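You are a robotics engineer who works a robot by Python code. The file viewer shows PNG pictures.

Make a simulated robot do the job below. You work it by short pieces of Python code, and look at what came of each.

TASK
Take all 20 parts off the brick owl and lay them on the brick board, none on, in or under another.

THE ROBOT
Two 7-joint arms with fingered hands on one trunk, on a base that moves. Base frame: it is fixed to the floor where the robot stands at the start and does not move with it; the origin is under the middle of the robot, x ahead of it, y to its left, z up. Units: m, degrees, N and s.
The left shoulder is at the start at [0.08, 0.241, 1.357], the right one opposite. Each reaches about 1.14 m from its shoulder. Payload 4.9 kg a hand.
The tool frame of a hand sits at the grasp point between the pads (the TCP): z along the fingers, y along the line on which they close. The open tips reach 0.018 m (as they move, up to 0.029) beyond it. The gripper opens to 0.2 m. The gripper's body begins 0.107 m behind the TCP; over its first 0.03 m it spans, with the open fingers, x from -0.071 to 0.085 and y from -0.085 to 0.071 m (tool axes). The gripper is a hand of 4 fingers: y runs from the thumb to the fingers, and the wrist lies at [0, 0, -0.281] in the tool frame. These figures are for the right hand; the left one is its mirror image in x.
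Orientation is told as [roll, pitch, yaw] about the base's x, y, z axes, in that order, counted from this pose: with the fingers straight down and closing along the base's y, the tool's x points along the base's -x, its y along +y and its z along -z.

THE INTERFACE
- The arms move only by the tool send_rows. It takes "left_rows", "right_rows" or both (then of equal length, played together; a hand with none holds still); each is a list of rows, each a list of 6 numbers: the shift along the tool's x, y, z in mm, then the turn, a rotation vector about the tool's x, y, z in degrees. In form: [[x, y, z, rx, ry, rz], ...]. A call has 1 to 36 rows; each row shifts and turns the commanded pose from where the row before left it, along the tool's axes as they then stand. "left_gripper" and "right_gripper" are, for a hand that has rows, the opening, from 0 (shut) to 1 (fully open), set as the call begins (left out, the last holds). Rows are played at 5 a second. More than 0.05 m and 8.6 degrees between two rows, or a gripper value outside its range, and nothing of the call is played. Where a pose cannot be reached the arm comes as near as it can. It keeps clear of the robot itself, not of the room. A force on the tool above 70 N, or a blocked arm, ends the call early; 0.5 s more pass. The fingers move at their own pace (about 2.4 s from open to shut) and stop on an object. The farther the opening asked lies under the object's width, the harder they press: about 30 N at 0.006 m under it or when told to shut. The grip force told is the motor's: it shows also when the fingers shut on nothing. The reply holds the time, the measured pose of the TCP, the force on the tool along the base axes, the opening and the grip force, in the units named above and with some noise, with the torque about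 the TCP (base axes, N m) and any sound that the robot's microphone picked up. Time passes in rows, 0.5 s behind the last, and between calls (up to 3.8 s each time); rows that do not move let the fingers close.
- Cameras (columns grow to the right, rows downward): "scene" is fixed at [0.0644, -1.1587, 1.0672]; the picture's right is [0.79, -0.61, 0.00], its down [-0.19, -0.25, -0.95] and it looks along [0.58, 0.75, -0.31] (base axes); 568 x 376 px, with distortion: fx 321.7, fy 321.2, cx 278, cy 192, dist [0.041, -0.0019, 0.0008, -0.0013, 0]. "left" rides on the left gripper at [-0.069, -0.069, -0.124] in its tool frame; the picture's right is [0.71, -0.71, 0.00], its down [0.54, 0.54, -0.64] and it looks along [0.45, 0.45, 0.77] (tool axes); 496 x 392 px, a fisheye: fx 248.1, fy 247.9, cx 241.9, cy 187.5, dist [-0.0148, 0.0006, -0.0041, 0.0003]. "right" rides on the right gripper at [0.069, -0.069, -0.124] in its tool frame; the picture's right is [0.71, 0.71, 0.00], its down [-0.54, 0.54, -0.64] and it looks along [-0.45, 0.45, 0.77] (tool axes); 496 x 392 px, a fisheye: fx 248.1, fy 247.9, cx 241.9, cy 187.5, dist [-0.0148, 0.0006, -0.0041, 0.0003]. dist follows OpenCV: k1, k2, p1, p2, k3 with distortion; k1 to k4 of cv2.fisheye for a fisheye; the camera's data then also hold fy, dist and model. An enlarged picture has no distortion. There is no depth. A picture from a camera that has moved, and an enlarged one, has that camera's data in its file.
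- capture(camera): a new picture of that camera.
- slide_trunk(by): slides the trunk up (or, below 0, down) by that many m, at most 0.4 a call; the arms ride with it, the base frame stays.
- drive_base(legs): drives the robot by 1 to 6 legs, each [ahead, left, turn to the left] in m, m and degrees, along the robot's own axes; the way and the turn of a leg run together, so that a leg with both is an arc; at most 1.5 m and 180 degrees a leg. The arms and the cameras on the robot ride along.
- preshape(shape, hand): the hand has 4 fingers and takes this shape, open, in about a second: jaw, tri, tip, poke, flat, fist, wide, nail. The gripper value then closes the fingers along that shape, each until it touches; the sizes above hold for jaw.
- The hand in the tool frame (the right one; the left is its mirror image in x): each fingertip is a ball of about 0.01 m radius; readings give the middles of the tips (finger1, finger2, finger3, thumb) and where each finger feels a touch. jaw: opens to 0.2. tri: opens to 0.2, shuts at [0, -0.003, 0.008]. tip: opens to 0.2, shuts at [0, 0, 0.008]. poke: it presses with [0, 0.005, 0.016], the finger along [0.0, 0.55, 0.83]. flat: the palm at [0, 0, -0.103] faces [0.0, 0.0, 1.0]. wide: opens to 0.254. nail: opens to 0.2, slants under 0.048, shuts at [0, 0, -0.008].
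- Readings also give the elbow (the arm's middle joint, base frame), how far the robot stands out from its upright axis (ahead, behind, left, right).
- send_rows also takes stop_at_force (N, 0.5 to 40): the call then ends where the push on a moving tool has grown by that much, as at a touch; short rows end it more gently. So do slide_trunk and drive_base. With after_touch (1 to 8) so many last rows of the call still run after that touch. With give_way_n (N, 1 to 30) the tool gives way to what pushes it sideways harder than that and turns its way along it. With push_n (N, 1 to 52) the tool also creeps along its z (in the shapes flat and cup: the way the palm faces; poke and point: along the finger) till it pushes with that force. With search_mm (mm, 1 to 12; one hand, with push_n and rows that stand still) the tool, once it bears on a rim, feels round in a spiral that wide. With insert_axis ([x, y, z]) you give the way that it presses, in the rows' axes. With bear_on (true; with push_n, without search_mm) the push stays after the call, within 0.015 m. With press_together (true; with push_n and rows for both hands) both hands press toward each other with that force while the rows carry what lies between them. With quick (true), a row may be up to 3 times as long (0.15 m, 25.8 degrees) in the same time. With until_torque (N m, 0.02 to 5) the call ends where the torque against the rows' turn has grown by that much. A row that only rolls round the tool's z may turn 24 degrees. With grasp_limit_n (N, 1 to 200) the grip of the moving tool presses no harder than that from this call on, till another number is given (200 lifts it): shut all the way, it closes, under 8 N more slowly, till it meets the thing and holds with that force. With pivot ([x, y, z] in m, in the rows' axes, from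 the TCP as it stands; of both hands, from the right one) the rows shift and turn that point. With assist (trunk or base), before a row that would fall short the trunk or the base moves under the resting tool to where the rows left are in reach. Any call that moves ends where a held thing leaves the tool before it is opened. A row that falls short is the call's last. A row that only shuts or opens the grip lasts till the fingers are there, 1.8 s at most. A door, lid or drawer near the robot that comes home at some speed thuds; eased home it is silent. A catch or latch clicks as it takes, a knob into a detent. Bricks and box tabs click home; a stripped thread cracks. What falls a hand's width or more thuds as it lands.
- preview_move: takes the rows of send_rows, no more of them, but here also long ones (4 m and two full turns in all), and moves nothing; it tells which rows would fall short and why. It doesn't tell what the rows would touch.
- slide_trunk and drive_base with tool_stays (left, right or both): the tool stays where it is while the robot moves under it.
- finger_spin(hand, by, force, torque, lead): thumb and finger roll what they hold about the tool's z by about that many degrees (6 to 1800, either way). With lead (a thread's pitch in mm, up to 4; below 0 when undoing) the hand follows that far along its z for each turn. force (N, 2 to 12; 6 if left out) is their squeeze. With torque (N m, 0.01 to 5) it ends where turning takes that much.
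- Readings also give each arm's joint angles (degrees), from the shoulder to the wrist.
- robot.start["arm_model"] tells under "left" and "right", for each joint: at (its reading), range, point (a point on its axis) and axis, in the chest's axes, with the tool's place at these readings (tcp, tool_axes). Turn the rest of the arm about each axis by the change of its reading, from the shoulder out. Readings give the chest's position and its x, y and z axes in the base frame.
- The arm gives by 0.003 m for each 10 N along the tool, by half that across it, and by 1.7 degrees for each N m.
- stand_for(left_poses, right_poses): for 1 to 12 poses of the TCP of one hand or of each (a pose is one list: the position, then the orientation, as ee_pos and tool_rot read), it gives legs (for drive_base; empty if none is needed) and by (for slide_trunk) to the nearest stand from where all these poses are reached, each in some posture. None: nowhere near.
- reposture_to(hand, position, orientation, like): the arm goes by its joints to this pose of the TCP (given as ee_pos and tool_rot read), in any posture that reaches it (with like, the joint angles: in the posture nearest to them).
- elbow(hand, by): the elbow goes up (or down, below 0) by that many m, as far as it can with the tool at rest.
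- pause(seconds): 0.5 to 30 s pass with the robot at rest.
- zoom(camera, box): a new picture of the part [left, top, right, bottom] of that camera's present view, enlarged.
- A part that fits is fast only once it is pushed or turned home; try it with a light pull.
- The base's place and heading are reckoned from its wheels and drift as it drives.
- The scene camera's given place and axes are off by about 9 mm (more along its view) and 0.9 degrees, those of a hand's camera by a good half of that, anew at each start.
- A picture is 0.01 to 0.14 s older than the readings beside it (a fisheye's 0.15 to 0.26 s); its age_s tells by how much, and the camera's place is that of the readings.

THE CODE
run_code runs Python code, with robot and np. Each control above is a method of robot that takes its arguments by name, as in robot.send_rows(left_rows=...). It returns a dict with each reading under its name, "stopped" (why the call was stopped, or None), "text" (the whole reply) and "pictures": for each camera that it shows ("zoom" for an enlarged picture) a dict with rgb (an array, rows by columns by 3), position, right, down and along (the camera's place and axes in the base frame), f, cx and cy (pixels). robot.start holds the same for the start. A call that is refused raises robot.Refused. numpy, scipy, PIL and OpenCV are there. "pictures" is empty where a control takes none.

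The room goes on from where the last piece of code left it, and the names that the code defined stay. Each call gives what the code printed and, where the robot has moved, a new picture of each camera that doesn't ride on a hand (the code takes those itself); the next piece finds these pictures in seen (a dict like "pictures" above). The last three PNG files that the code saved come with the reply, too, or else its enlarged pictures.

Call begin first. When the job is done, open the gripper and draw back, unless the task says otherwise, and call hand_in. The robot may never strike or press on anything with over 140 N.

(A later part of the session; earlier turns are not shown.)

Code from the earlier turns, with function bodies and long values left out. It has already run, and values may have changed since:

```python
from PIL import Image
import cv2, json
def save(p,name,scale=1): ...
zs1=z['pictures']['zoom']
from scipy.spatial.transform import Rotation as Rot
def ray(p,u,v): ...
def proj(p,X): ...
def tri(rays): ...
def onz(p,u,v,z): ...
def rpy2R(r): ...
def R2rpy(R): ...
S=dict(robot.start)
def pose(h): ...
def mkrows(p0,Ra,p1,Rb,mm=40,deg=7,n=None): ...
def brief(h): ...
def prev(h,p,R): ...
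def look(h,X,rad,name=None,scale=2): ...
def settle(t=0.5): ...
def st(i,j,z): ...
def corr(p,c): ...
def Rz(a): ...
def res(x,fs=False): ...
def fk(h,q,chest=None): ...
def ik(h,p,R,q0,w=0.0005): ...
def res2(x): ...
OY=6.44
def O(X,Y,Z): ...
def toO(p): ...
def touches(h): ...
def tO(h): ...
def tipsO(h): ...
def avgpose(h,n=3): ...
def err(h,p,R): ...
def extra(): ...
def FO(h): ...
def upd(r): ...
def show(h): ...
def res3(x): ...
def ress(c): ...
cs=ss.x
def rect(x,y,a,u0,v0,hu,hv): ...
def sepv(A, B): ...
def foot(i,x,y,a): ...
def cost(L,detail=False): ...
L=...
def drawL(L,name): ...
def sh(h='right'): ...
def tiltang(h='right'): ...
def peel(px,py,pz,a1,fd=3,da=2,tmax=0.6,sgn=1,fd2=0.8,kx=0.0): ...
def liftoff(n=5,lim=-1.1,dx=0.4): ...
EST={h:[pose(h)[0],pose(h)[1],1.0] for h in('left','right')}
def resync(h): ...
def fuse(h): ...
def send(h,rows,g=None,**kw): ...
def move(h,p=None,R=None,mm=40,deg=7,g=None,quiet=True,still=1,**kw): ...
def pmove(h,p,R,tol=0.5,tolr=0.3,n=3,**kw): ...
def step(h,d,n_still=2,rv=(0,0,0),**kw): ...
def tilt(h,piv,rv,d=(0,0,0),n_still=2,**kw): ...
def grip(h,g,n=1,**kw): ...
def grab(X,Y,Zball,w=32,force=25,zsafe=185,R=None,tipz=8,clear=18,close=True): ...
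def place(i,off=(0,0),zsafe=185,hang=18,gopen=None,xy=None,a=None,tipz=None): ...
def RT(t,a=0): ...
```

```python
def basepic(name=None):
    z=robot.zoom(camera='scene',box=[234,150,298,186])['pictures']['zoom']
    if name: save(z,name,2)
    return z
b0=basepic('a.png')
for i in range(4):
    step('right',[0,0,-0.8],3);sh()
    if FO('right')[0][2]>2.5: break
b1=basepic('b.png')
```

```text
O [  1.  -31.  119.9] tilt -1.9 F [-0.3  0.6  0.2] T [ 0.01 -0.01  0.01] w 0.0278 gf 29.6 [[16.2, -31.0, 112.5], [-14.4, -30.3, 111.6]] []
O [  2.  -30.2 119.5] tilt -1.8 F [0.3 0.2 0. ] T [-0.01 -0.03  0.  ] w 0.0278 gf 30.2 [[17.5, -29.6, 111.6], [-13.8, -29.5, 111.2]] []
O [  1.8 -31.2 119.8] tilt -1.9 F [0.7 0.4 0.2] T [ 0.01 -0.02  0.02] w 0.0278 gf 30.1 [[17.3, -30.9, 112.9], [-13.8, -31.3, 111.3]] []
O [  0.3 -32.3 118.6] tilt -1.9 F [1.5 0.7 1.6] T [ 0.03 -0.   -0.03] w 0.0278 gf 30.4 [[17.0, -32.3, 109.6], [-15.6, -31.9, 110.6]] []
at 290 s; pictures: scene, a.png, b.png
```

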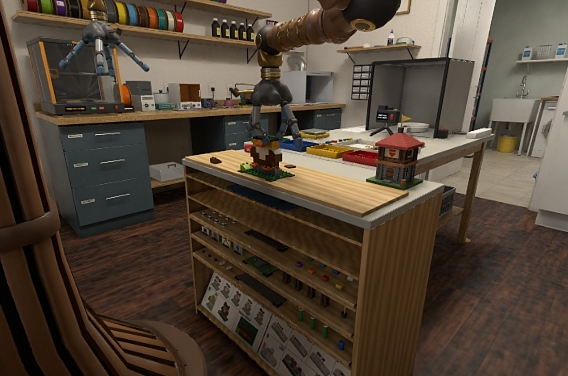

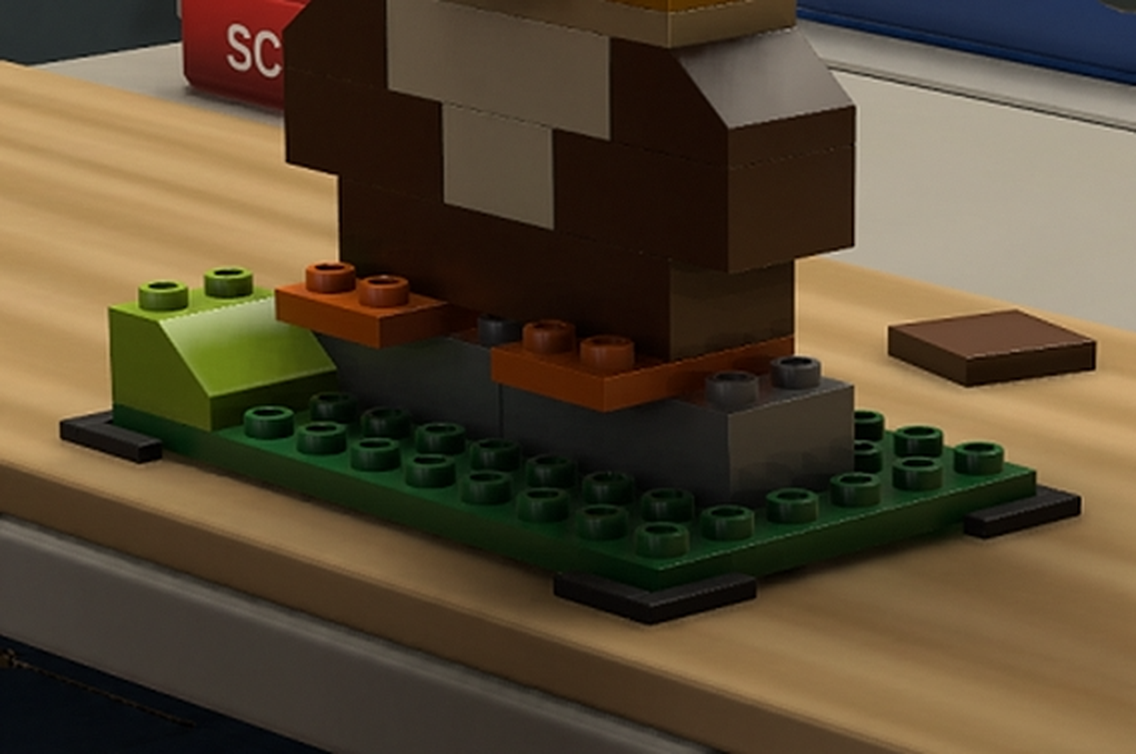

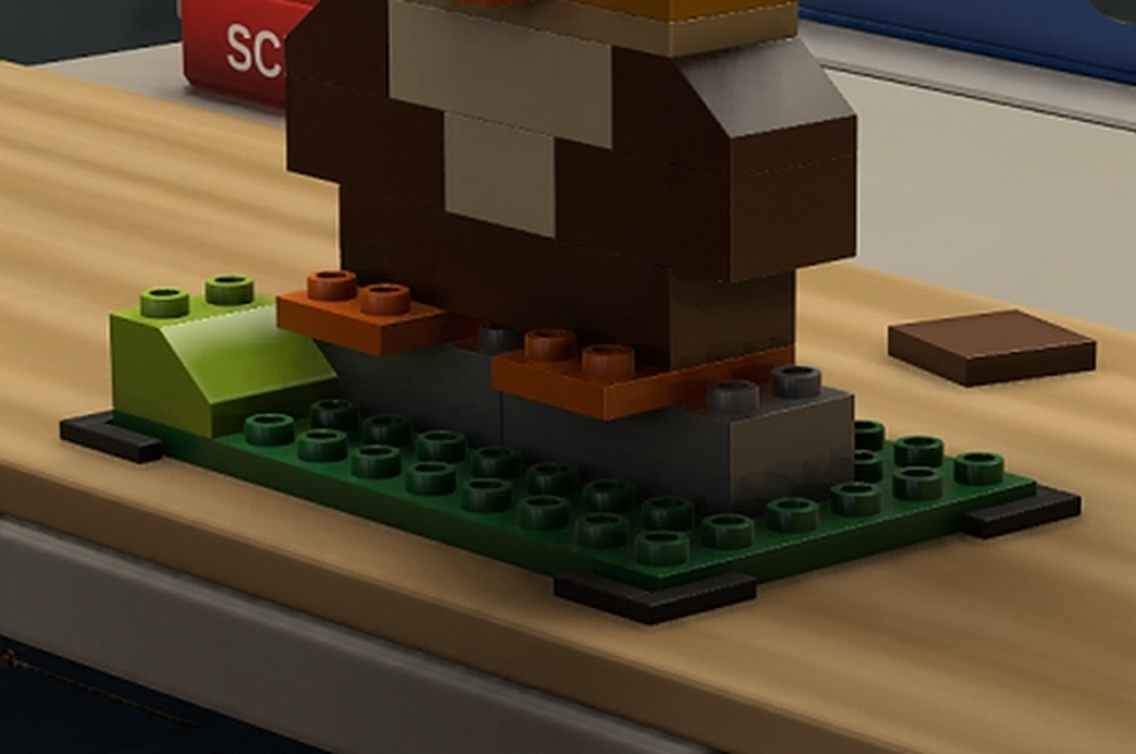

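```python
def seat(ft=2.5,n=7,dz=0.8):
    for i in range(n):
        step('right',[0,0,-dz],3)
        if FO('right')[0][2]>ft: break
    sh()
grip('right',0.2,4);move('right',O(0.8,-31,127),RT(-1),mm=3);b_ref=basepic('a.png')
pmove('right',O(0.8,-31,122.0),RT(-1),mm=3)
grip('right',0,1,grasp_limit_n=30);step('right',[0,0,0],3);sh()
seat()
basepic('b.png');look('scene',O(0,-20,108),0.045,'c.png')
```

```text
O [  1.7 -29.8 120.6] tilt -1.0 F [-0.2  0.7  0. ] T [-0.02 -0.01  0.  ] w 0.0276 gf 30.1 [[17.5, -29.8, 113.6], [-13.4, -29.8, 113.8]] []
O [  1.  -30.9 120.2] tilt -1.0 F [-0.3 -0.5  2.7] T [-0.01 -0.02 -0.01] w 0.0279 gf 30.4 [[17.5, -30.8, 113.4], [-13.5, -31.0, 112.9]] []
at 299 s; pictures: scene, a.png, b.png, c.png
```

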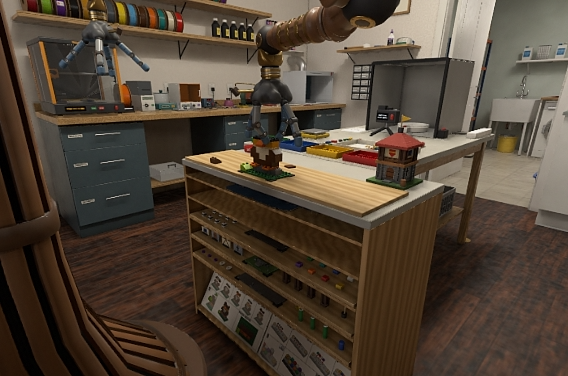

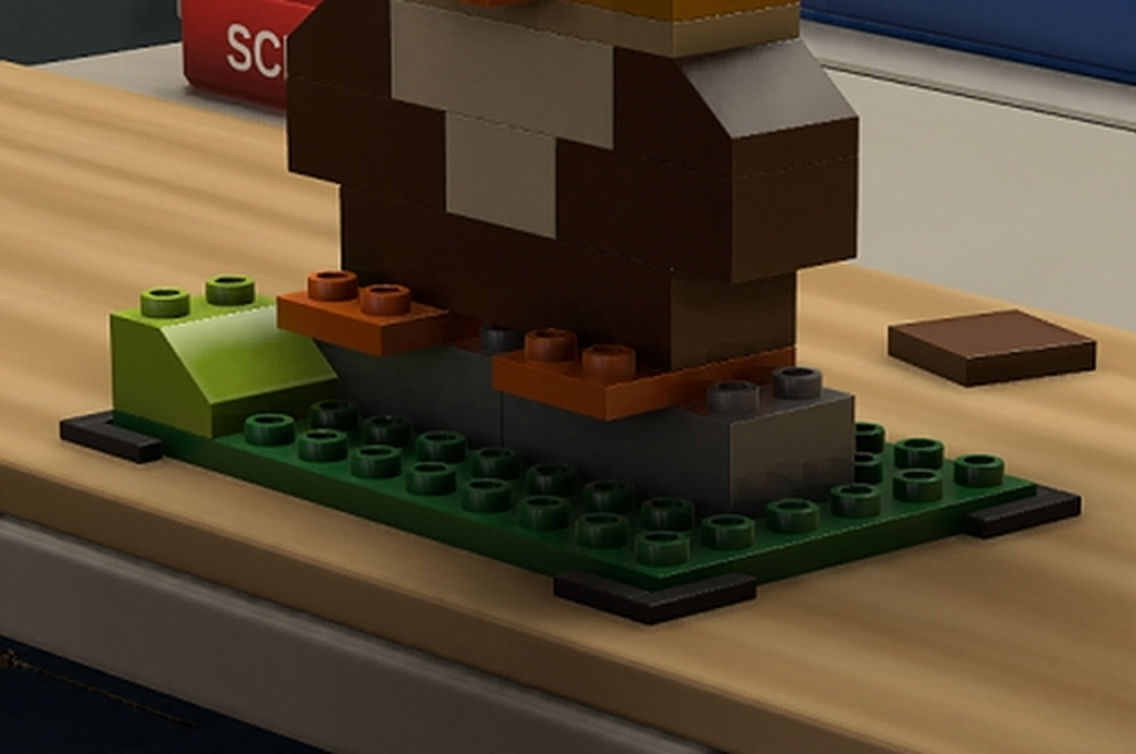

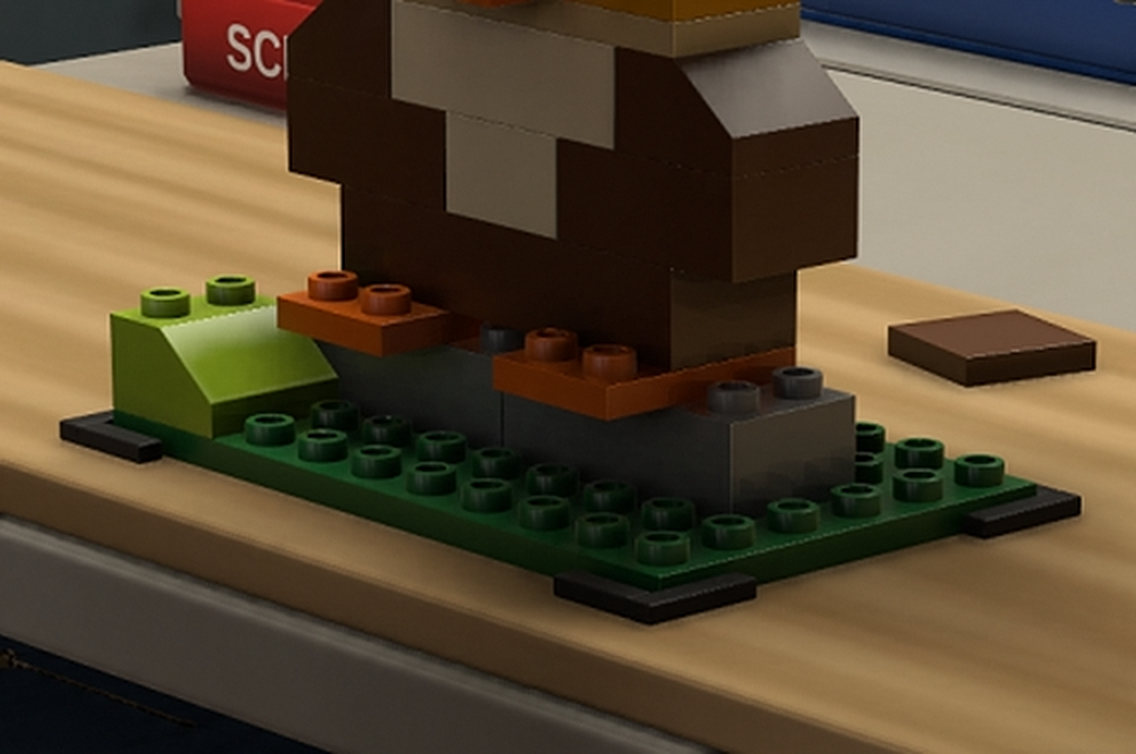

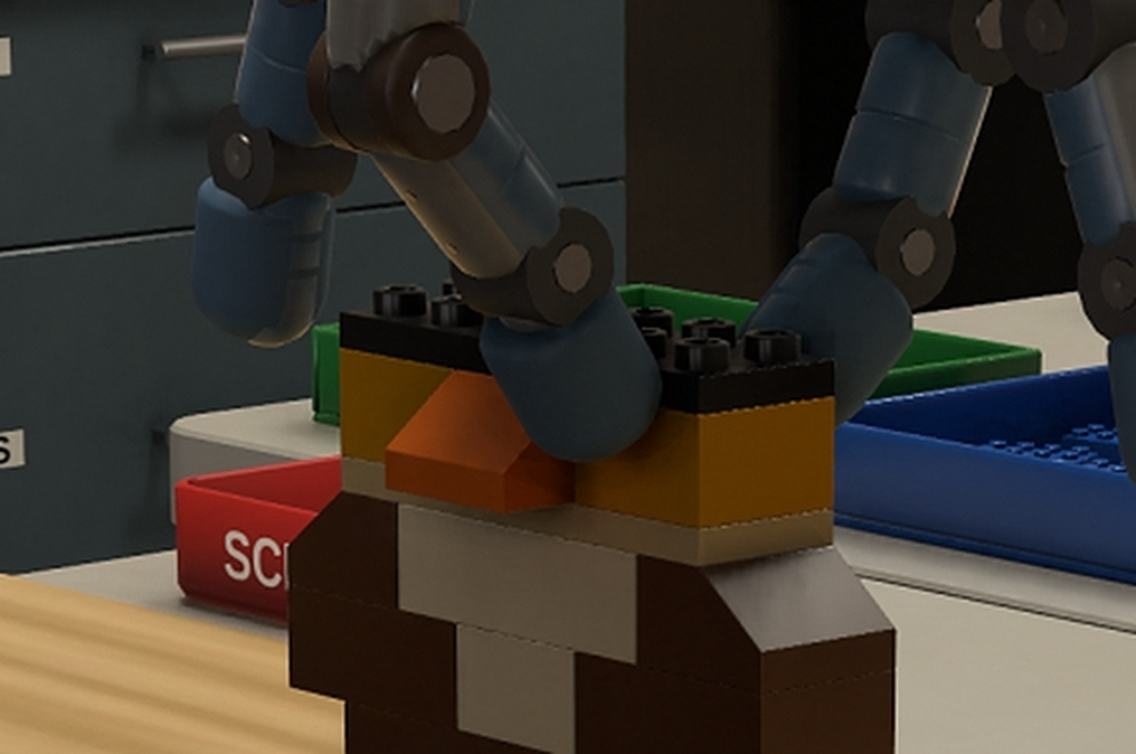

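```python
TR=[(0,6),(0,3),(0,0),(3,0),(5,0)]
def basechk(show_=True):
    z=robot.zoom(camera='scene',box=[232,124,302,186])['pictures']['zoom']
    g0=cv2.cvtColor(zs1['rgb'],cv2.COLOR_RGB2GRAY).astype(np.float32);g1=cv2.cvtColor(z['rgb'],cv2.COLOR_RGB2GRAY).astype(np.float32)
    q=corr(zs1,cs);out=[]
    for i,j in TR:
        P=O(*(st(i,j,0)*1000));u,v=np.round(proj(q,P)[0]).astype(int)
        t=g0[v-5:v+8,u-10:u+11];w=g1[v-5-12:v+8+8,u-10-10:u+11+10]
        m=cv2.matchTemplate(cv2.resize(w,None,fx=4,fy=4,interpolation=cv2.INTER_CUBIC),cv2.resize(t,None,fx=4,fy=4,interpolation=cv2.INTER_CUBIC),cv2.TM_CCOEFF_NORMED)
        _,mx,_,l=cv2.minMaxLoc(m);s_=np.linalg.norm(P-q['position'])/q['f']*1000
        out.append([(l[0]/4-10)*s_,-(l[1]/4-12)*s_])
    out=np.array(out)
    if show_: print('base right mm',out[:,0].round(1),'up mm',out[:,1].round(1))
    return out,z
o,z=basechk()
Image.fromarray(np.concatenate([zs1['rgb'][215:365,90:470],z['rgb'][215:365,90:470]],0)).resize((1140,900),Image.LANCZOS).save('a.png')
```

```text
base right mm [1.1 1.2 1.2 1.2 1.1] up mm [-0. -0. -0. -0. -0.]
at 299 s; pictures: a.png
```

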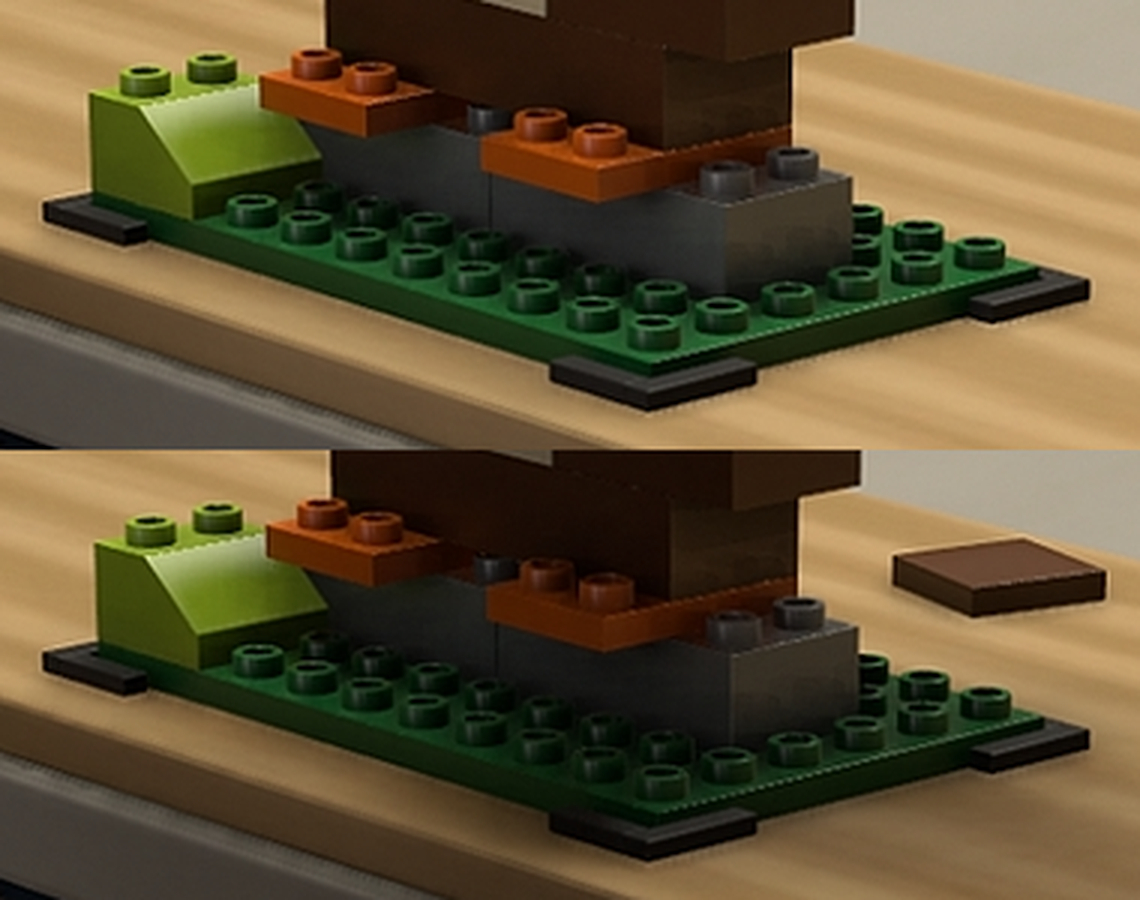

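```python
def peel(px,py,pz,a1,fd=3,da=2,tmax=0.6,sgn=1,fd2=0.8,kh=0.0,zmax=0.8,upmax=2.5,stop_pop=False):
    while sgn*tiltang()<a1-0.7:
        f,t=FO('right');ft=fd if (abs(t[1])>0.12 or sgn*tiltang()<10) else fd2
        fxt=-t[1]*kh
        r=tilt('right',(px,py,pz),(0,sgn*da,0),d=(float(np.clip(0.3*(f[0]-fxt),-.6,.6)) if kh else 0,float(np.clip(0.2*f[1],-.4,.4)),float(np.clip((f[2]-ft)*0.3,-zmax,0.8))),n_still=3);sh()
        o,_=basechk(False);print('     base up',o[:,1].round(1),'right',o[:,0].mean().round(1))
        if r['stopped'] or abs(FO('right')[1][1])>tmax or S['right_grip_width']<0.02 or o[:,1].max()>upmax: print('ABORT');return False
        if stop_pop and extra(): return True
    return True
peel(17,-31,109,8,fd=3,kh=8,zmax=0.4,stop_pop=True)
look('scene',O(0,0,70),0.1,'a.png');look('scene',O(0,-10,108),0.045,'c.png')
```

```text
O [  1.3 -31.  120.1] tilt 0.5 F [ 0.4 -0.5  2.5] T [-0.01 -0.13  0.01] w 0.0284 gf 30.1 [[17.4, -31.3, 112.8], [-13.5, -31.2, 113.1]] []
     base up [-0. -0. -0. -0. -0.] right 1.2
O [  1.5 -31.  120.3] tilt 2.5 F [1.6 0.6 0.7] T [-0.01 -0.2   0.01] w 0.0284 gf 30.0 [[16.9, -31.1, 112.5], [-14.2, -30.8, 114.0]] []
     base up [-0.   0.1  0.1 -0.  -0. ] right 0.6
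O [  2.8 -30.9 119.8] tilt 4.4 F [0.6 0.8 1.8] T [ 0.01 -0.2  -0.02] w 0.0289 gf 30.1 [[18.5, -30.9, 112.2], [-13.7, -30.6, 114.3]] []
     base up [-0.1 -0.1 -0.1 -0.  -0. ] right 0.6
O [  2.9 -30.9 120.1] tilt 6.5 F [1.2 1.2 0.8] T [-0.   -0.28 -0.02] w 0.0283 gf 29.5 [[17.4, -30.7, 111.5], [-13.6, -30.5, 114.6]] []
     base up [-0.3 -0.1 -0.1 -0.1 -0. ] right 0.2
O [  3.2 -30.6 120. ] tilt 8.5 F [1.5 0.7 1.6] T [ 0.02 -0.27  0.  ] w 0.0286 gf 29.8 [[17.7, -31.0, 111.0], [-14.6, -31.0, 116.1]] []
     base up [-0.3 -0.3 -0.3 -0.3 -0.3] right -0.1
at 304 s; pictures: scene, a.png, c.png
```

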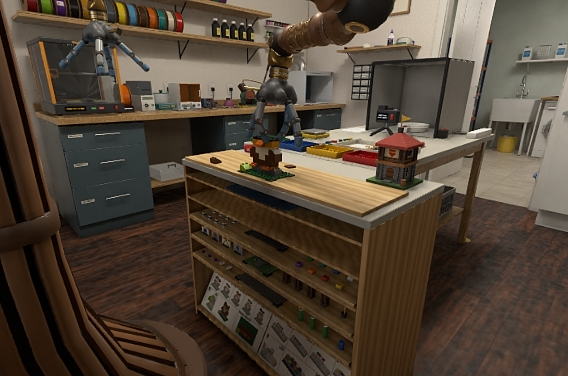

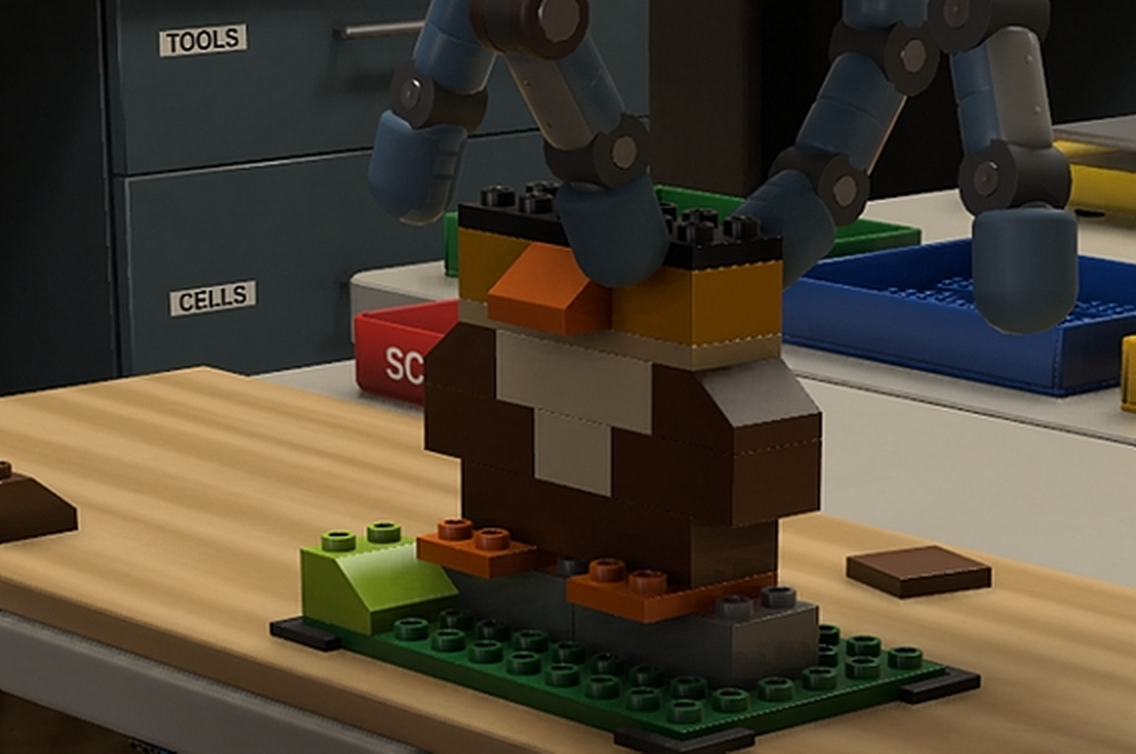

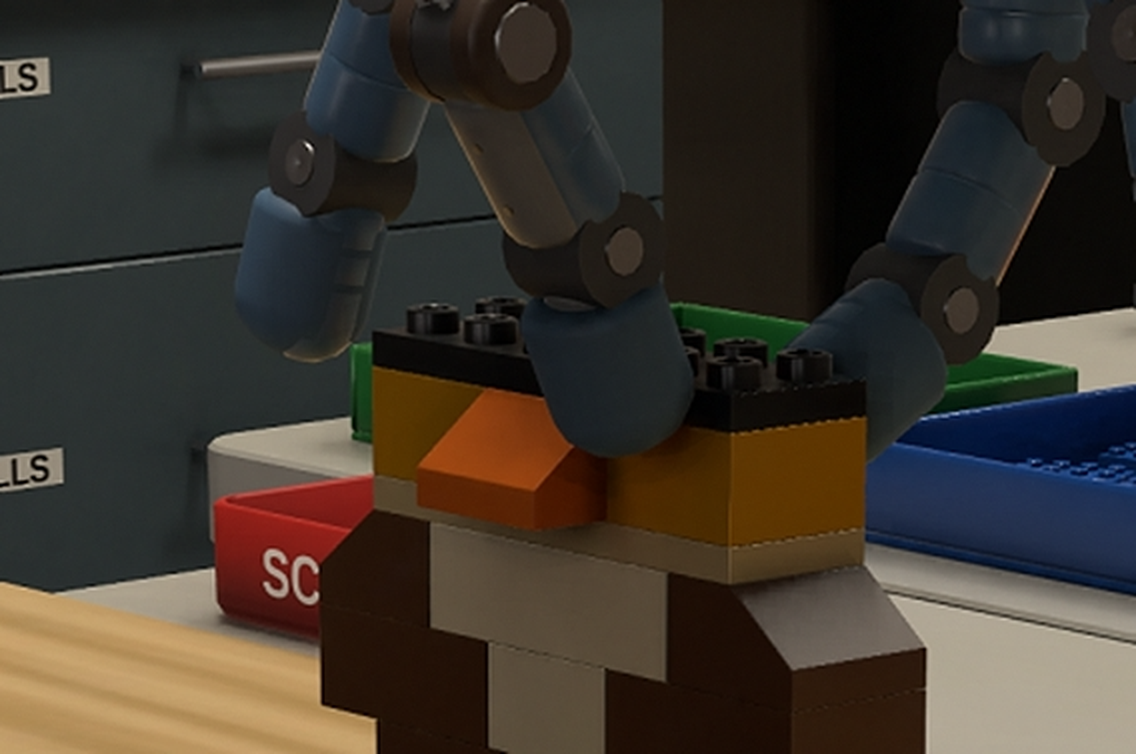

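```python
for i in range(2): tilt('right',(1,-31,112),(0,-2,0));sh()
grip('right',0.2,4);move('right',O(0.3,-31,127),RT(-5),mm=3);basechk()
pmove('right',O(0.3,-31,120.8),RT(-5),mm=3)
grip('right',0,1,grasp_limit_n=30);step('right',[0,0,0],3);sh();basechk()
for g in (0.10,0.07,0.04):
    grip('right',g,4,grasp_limit_n=55);sh()
basechk();print(tipsO('right'))
look('scene',O(0,-10,108),0.045,'c.png')
```

```text
O [  1.1 -29.8 121.2] tilt 6.7 F [ 1.  -0.2  0.3] T [-0.03 -0.16  0.03] w 0.0289 gf 29.7 [[15.3, -30.5, 112.7], [-16.0, -30.4, 115.7]] []
O [  1.2 -30.6 120.5] tilt 4.7 F [-0.1  0.4  0.7] T [-0.02 -0.1   0.04] w 0.0285 gf 30.1 [[16.9, -30.3, 112.5], [-15.9, -31.1, 115.1]] []
base right mm [-0.3 -0.1 -0.1 -0.1 -0.1] up mm [-0.3 -0.3 -0.4 -0.3 -0.3]
O [  0.2 -31.7 121.6] tilt -4.9 F [ 0.   0.  -0.2] T [ 0.02  0.02 -0.01] w 0.0281 gf 29.9 [[17.6, -31.6, 117.0], [-14.0, -32.3, 112.1]] []
base right mm [1.  1.1 1.  1.1 1. ] up mm [0.3 0.5 0.8 1.1 1.2]
O [  0.2 -31.7 121.6] tilt -4.9 F [-0.2  0.  -0. ] T [-0.01  0.08 -0.05] w 0.0281 gf 30.6 [[17.6, -31.8, 116.0], [-13.6, -31.7, 112.3]] []
O [  0.2 -31.7 121.6] tilt -4.8 F [-0.1 -0.2 -0. ] T [-0.03  0.05  0.01] w 0.0282 gf 29.8 [[18.2, -31.6, 116.0], [-13.7, -31.9, 112.3]] []
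O [  0.2 -31.7 121.6] tilt -4.9 F [-0.3  0.2  0. ] T [0.01 0.06 0.02] w 0.0282 gf 30.1 [[17.9, -31.1, 116.1], [-14.2, -31.5, 112.5]] []
base right mm [1.  1.1 1.  1.1 1. ] up mm [0.3 0.5 0.6 1.1 1.2]
[[0.7, 84.2, 114.6], [23.7, -31.4, 116.0], [1.0, -147.5, 114.3], [-19.5, -31.6, 112.7]]
at 316 s; pictures: scene, c.png
```

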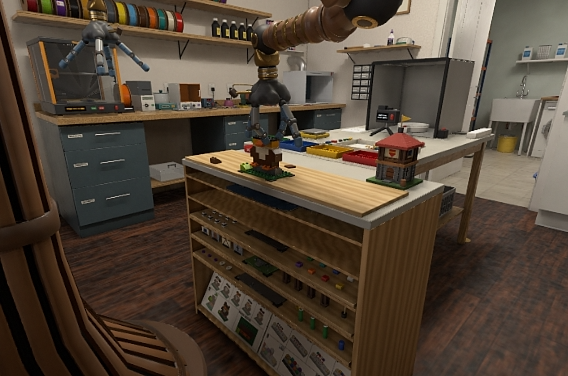

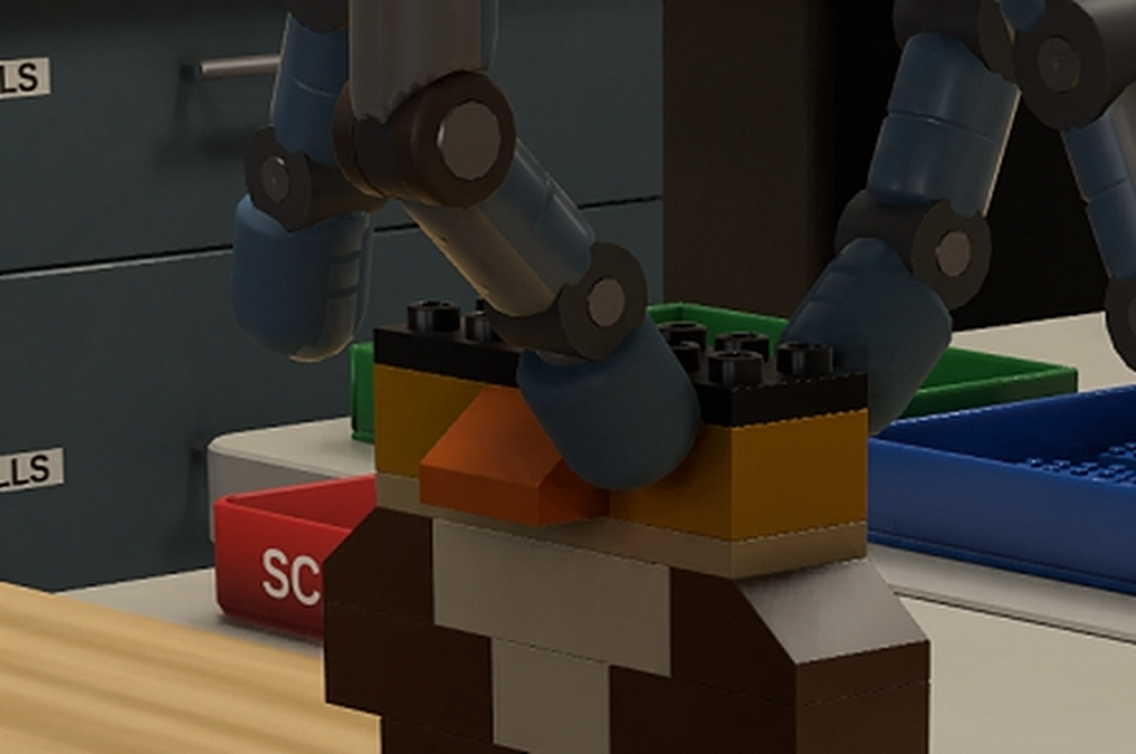

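```python
def twist(piv,ang,n,d=(0,0,0),still=1,axis=(0,1,0),h='right',**kw):
    p,R,_=EST[h];c=O(*piv);Q=Rot.from_rotvec(np.radians(Rz(OY)@np.array(axis,float)*ang/n)).as_matrix();rows=[];dd=Rz(OY)@np.array(d,float)/n/1000
    for i in range(n):
        p2=c+Q@(p-c)+dd;c=c+dd;rows.append(list(R.T@(p2-p)*1000)+list(R.T@(Rz(OY)@np.array(axis,float)*ang/n)));p,R=p2,Q@R
    return send(h,rows+[[0]*6]*still,**kw)
grip('right',0,1,grasp_limit_n=200)
seat(2.5,dz=0.7);basechk()
twist((14,-31,110),10,2,d=(-1.0,0,-0.5),still=0);sh();basechk()
look('scene',O(0,-10,108),0.045,'c.png')
```

```text
O [ -0.3 -31.7 120. ] tilt -4.8 F [ 0.8 -1.7  2.7] T [-0.02  0.05 -0.02] w 0.0283 gf 29.7 [[17.2, -31.6, 114.3], [-13.8, -31.5, 110.7]] []
base right mm [0.8 0.9 0.9 0.9 1. ] up mm [-0. -0. -0. -0. -0.]
O [  1.  -30.7 121.4] tilt 4.4 F [ 1.2  0.7 -0.1] T [ 0.04 -0.19 -0.06] w 0.0283 gf 29.8 [[15.0, -30.2, 114.7], [-16.7, -30.8, 114.4]] []
base right mm [-0.6 -0.5 -0.4 -0.4 -0.5] up mm [-0.   0.1  0.3  0.5  0.8]
at 321 s; pictures: scene, c.png
```

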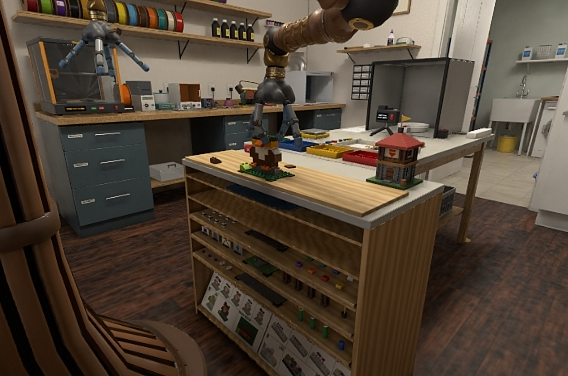

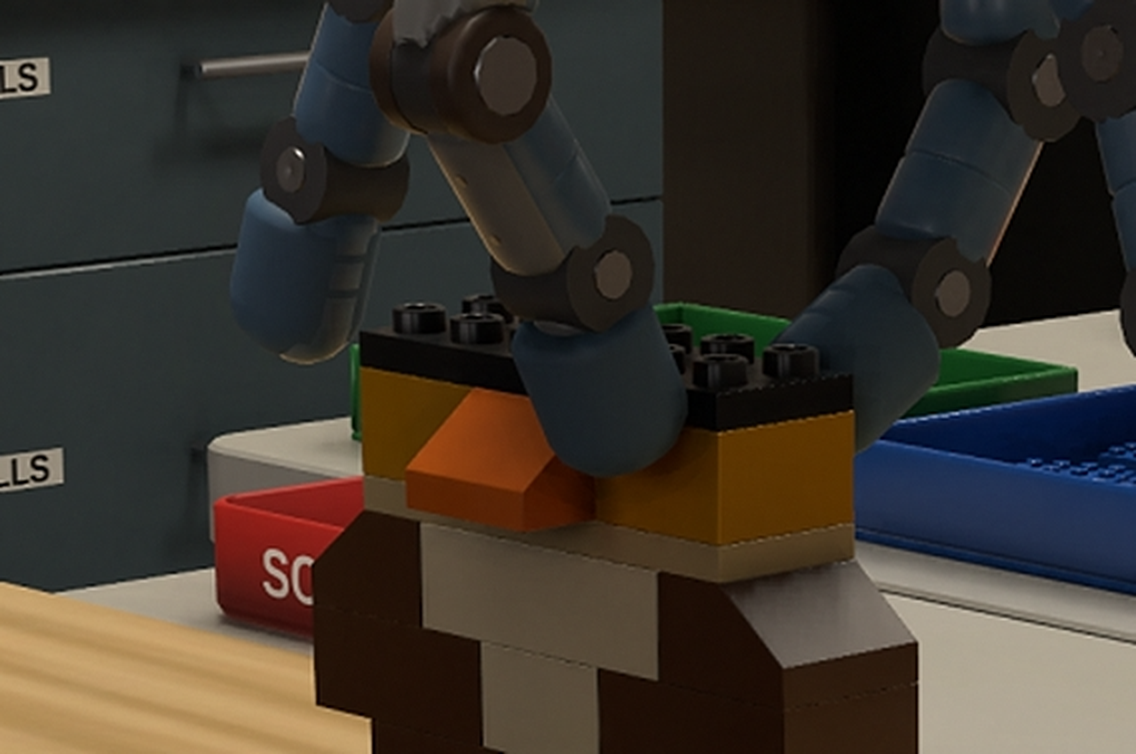

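```python
for i in range(4):
    f,t=FO('right')
    twist((-6,-31,113),2.5,1,d=(0.2,0,float(np.clip((f[2]-3)*0.25,-0.6,0.6))),still=2);sh();basechk()
    if extra(): break
print(tipsO('right'))
look('scene',O(0,-10,108),0.045,'c.png');look('right',O(0,-30,110),0.04,'b.png')
```

```text
O [  2.5 -31.6 119.1] tilt 7.0 F [ 2.5 -0.5  0.1] T [ 0.01 -0.25  0.02] w 0.0283 gf 30.2 [[16.1, -32.0, 111.2], [-15.7, -31.8, 113.8]] []
base right mm [-0.3 -0.3 -0.1 -0.1 -0.3] up mm [-0.1 -0.1 -0.1 -0.  -0. ]
O [  2.9 -31.6 118.8] tilt 9.3 F [ 3.  -1.4  0.3] T [ 0.01 -0.36  0.02] w 0.0283 gf 29.8 [[15.7, -31.0, 111.1], [-15.4, -31.4, 114.0]] []
base right mm [-0.3 -0.3 -0.1 -0.1 -0.3] up mm [-0.1 -0.1 -0.1 -0.1 -0. ]
O [  4.4 -31.5 117.3] tilt 11.5 F [ 4.2 -1.7  2.9] T [ 0.   -0.44 -0.02] w 0.0283 gf 29.6 [[16.2, -31.6, 108.6], [-14.9, -31.7, 113.9]] []
base right mm [-0.3 -0.3 -0.3 -0.1 -0.3] up mm [-0.3 -0.3 -0.3 -0.3 -0.3]
O [  4.3 -31.7 118.6] tilt 14.0 F [ 2.9 -1.6  3. ] T [-0.04 -0.55 -0.03] w 0.0283 gf 30.2 [[16.5, -31.8, 108.9], [-14.9, -31.4, 116.3]] []
base right mm [-0.4 -0.3 -0.3 -0.1 -0.3] up mm [-0.3 -0.3 -0.3 -0.3 -0.3]
[[2.9, 84.2, 111.8], [22.7, -31.6, 108.5], [2.1, -147.5, 111.5], [-19.6, -32.0, 116.0]]
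at 324 s; pictures: scene, c.png, b.png
```

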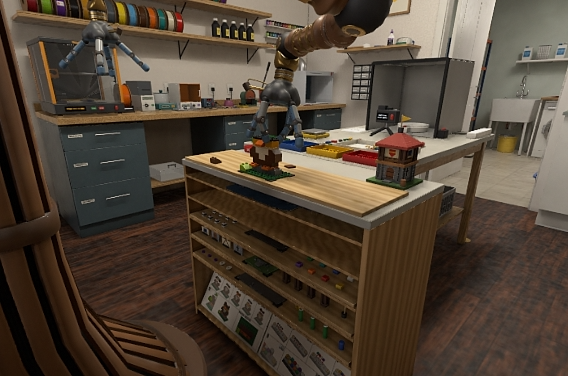

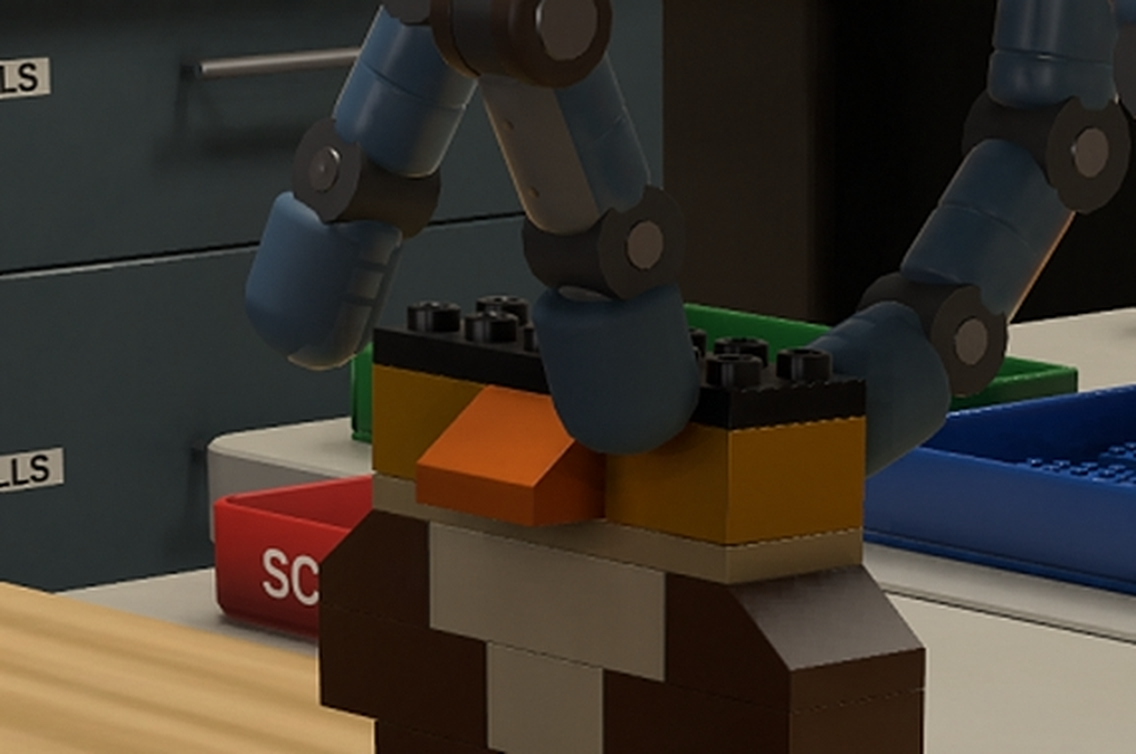

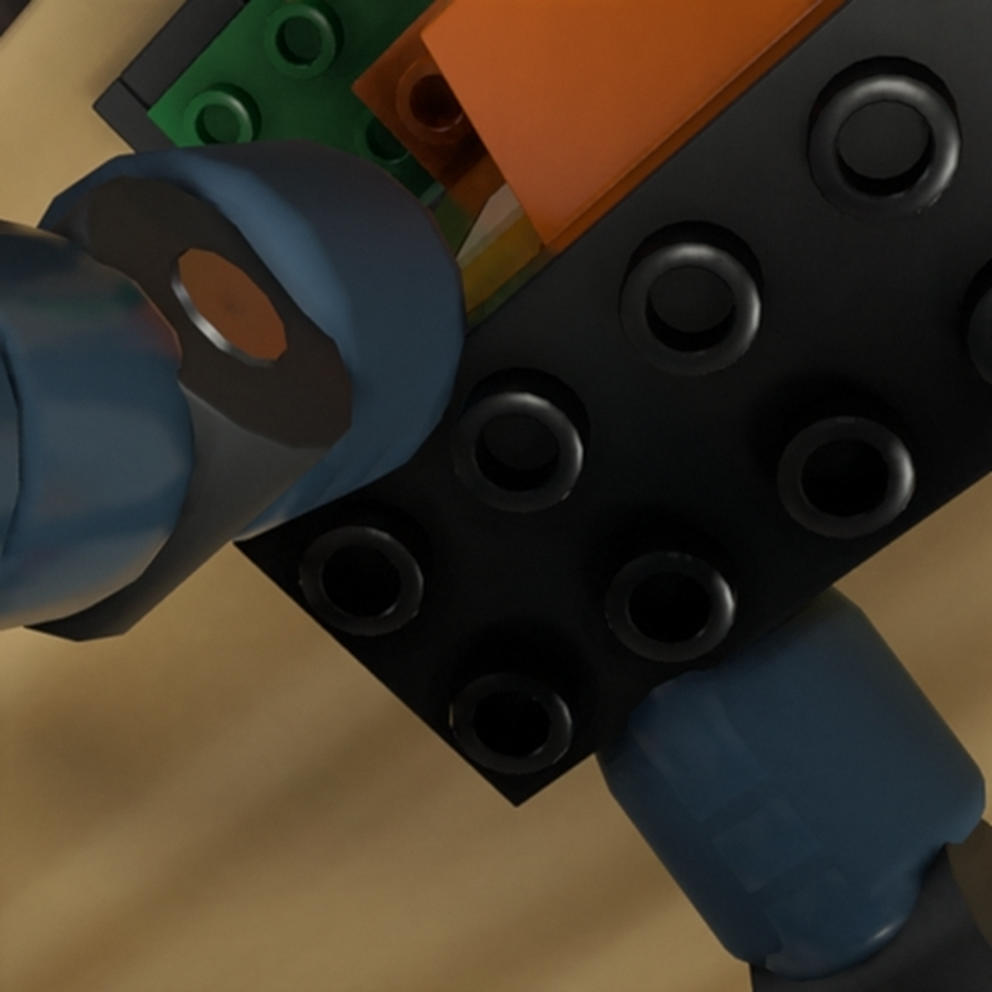

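```python
for i in range(2):
    f,t=FO('right')
    twist((8,-31,111),1.5,1,d=(-0.3,0.2,0),still=2);sh();basechk()
    if extra() or abs(FO('right')[1][1])<0.4: break
print(tipsO('right'))
look('scene',O(0,-10,108),0.045,'c.png');look('scene',O(0,0,70),0.1,'a.png')
```

```text
O [  4.5 -31.7 118.9] tilt 15.3 F [ 3.9 -2.2  3.1] T [-0.03 -0.51 -0.02] w 0.0282 gf 30.0 [[16.6, -32.3, 108.0], [-14.1, -31.5, 116.8]] ['heard: pop, pop, pop, pop']
base right mm [-0.4 -0.3 -0.3 -0.3 -0.3] up mm [-0.3 -0.3 -0.3 -0.3 -0.3]
[[3.0, 84.3, 112.5], [22.7, -31.4, 108.4], [2.2, -147.4, 111.5], [-19.5, -31.9, 117.5]]
at 325 s; pictures: scene, c.png, a.png
```

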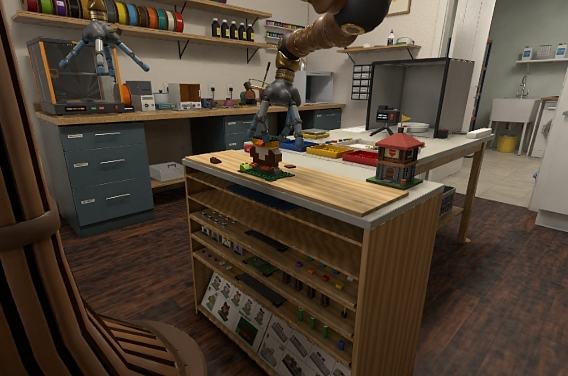

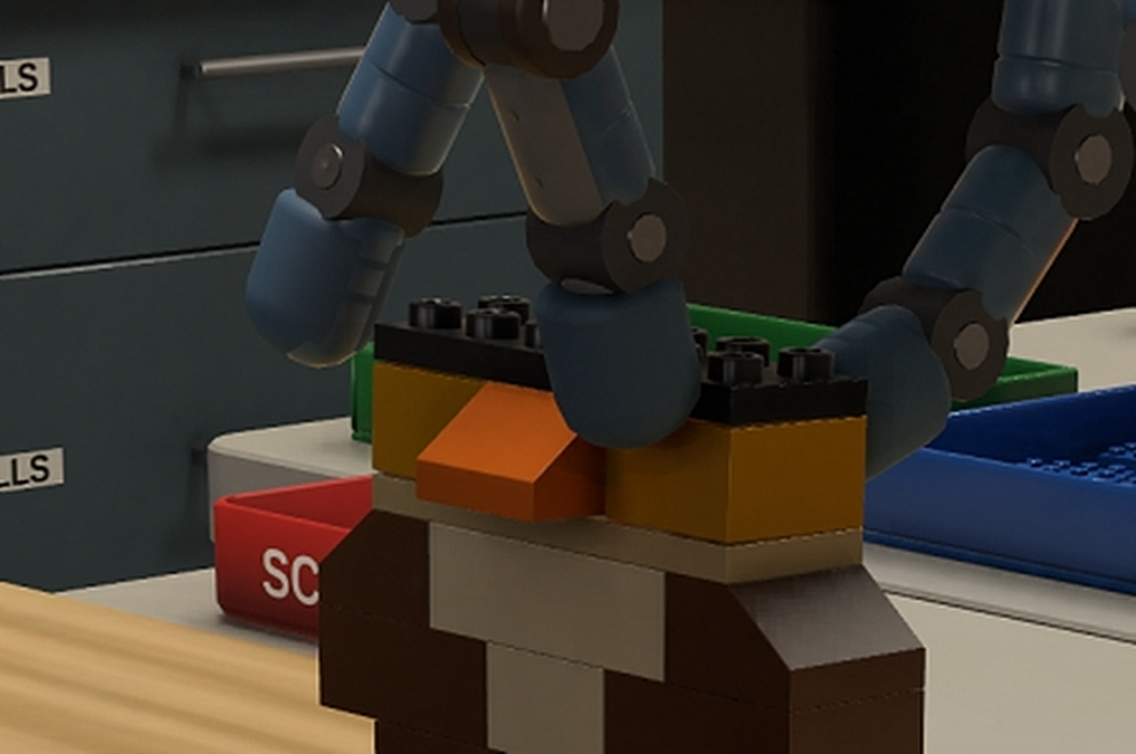

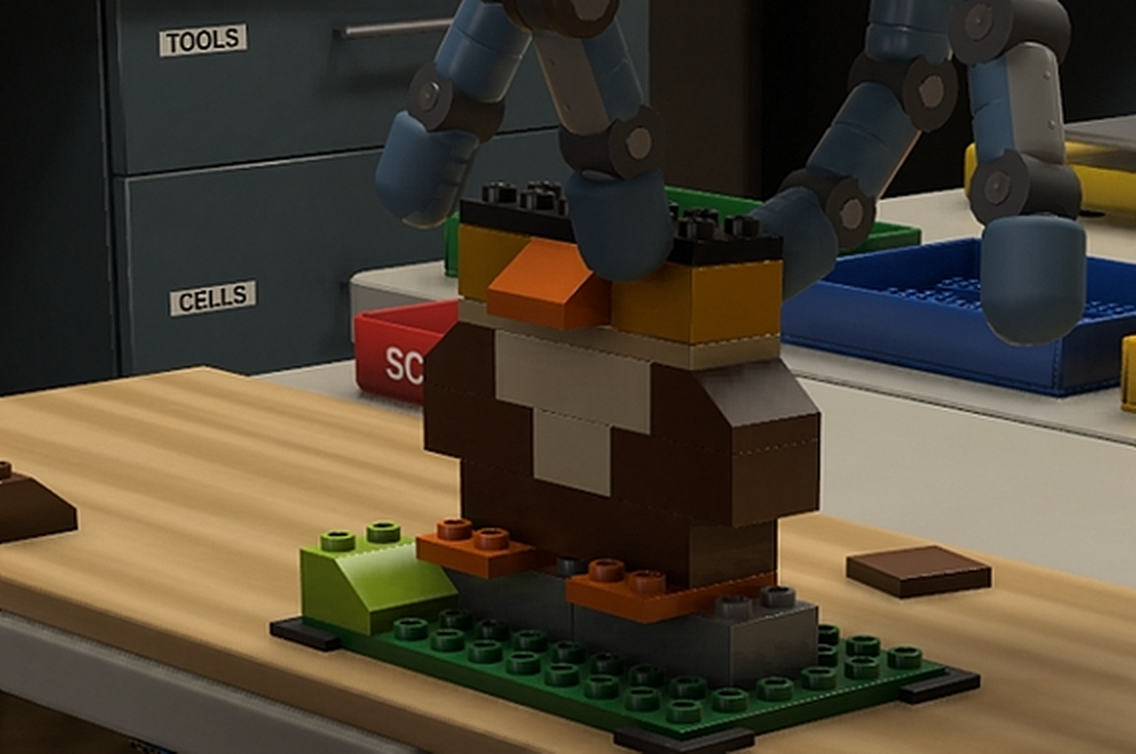

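```python
for i in range(2):
    f,t=FO('right')
    twist((16,-31,109),1.5,1,d=(-0.2,0.3,0),still=2);sh();basechk()
    look('scene',O(0,-5,102),0.05,'ab'[i]+'.png')
print(tipsO('right'))
```

```text
O [  4.1 -31.3 118.6] tilt 16.9 F [ 2.9 -2.2  1.9] T [-0.01 -0.47  0.03] w 0.0284 gf 30.0 [[17.6, -31.2, 104.3], [-12.9, -31.0, 118.1]] []
base right mm [-0.4 -0.4 -0.4 -0.3 -0.4] up mm [ 0.3  0.3  0.3 -0.  -0.1]
O [  4.  -31.1 119.3] tilt 18.3 F [ 2.5 -2.7  2.7] T [ 0.01 -0.53  0.01] w 0.0283 gf 29.2 [[17.9, -31.5, 102.5], [-12.1, -30.8, 118.1]] []
base right mm [-0.4 -0.4 -0.4 -0.4 -0.4] up mm [-0.1 -0.1 -0.1 -0.1 -0.3]
[[2.4, 84.8, 112.2], [23.0, -31.5, 104.4], [1.2, -146.9, 112.8], [-18.7, -31.9, 119.0]]
at 326 s; pictures: scene, a.png, b.png
```

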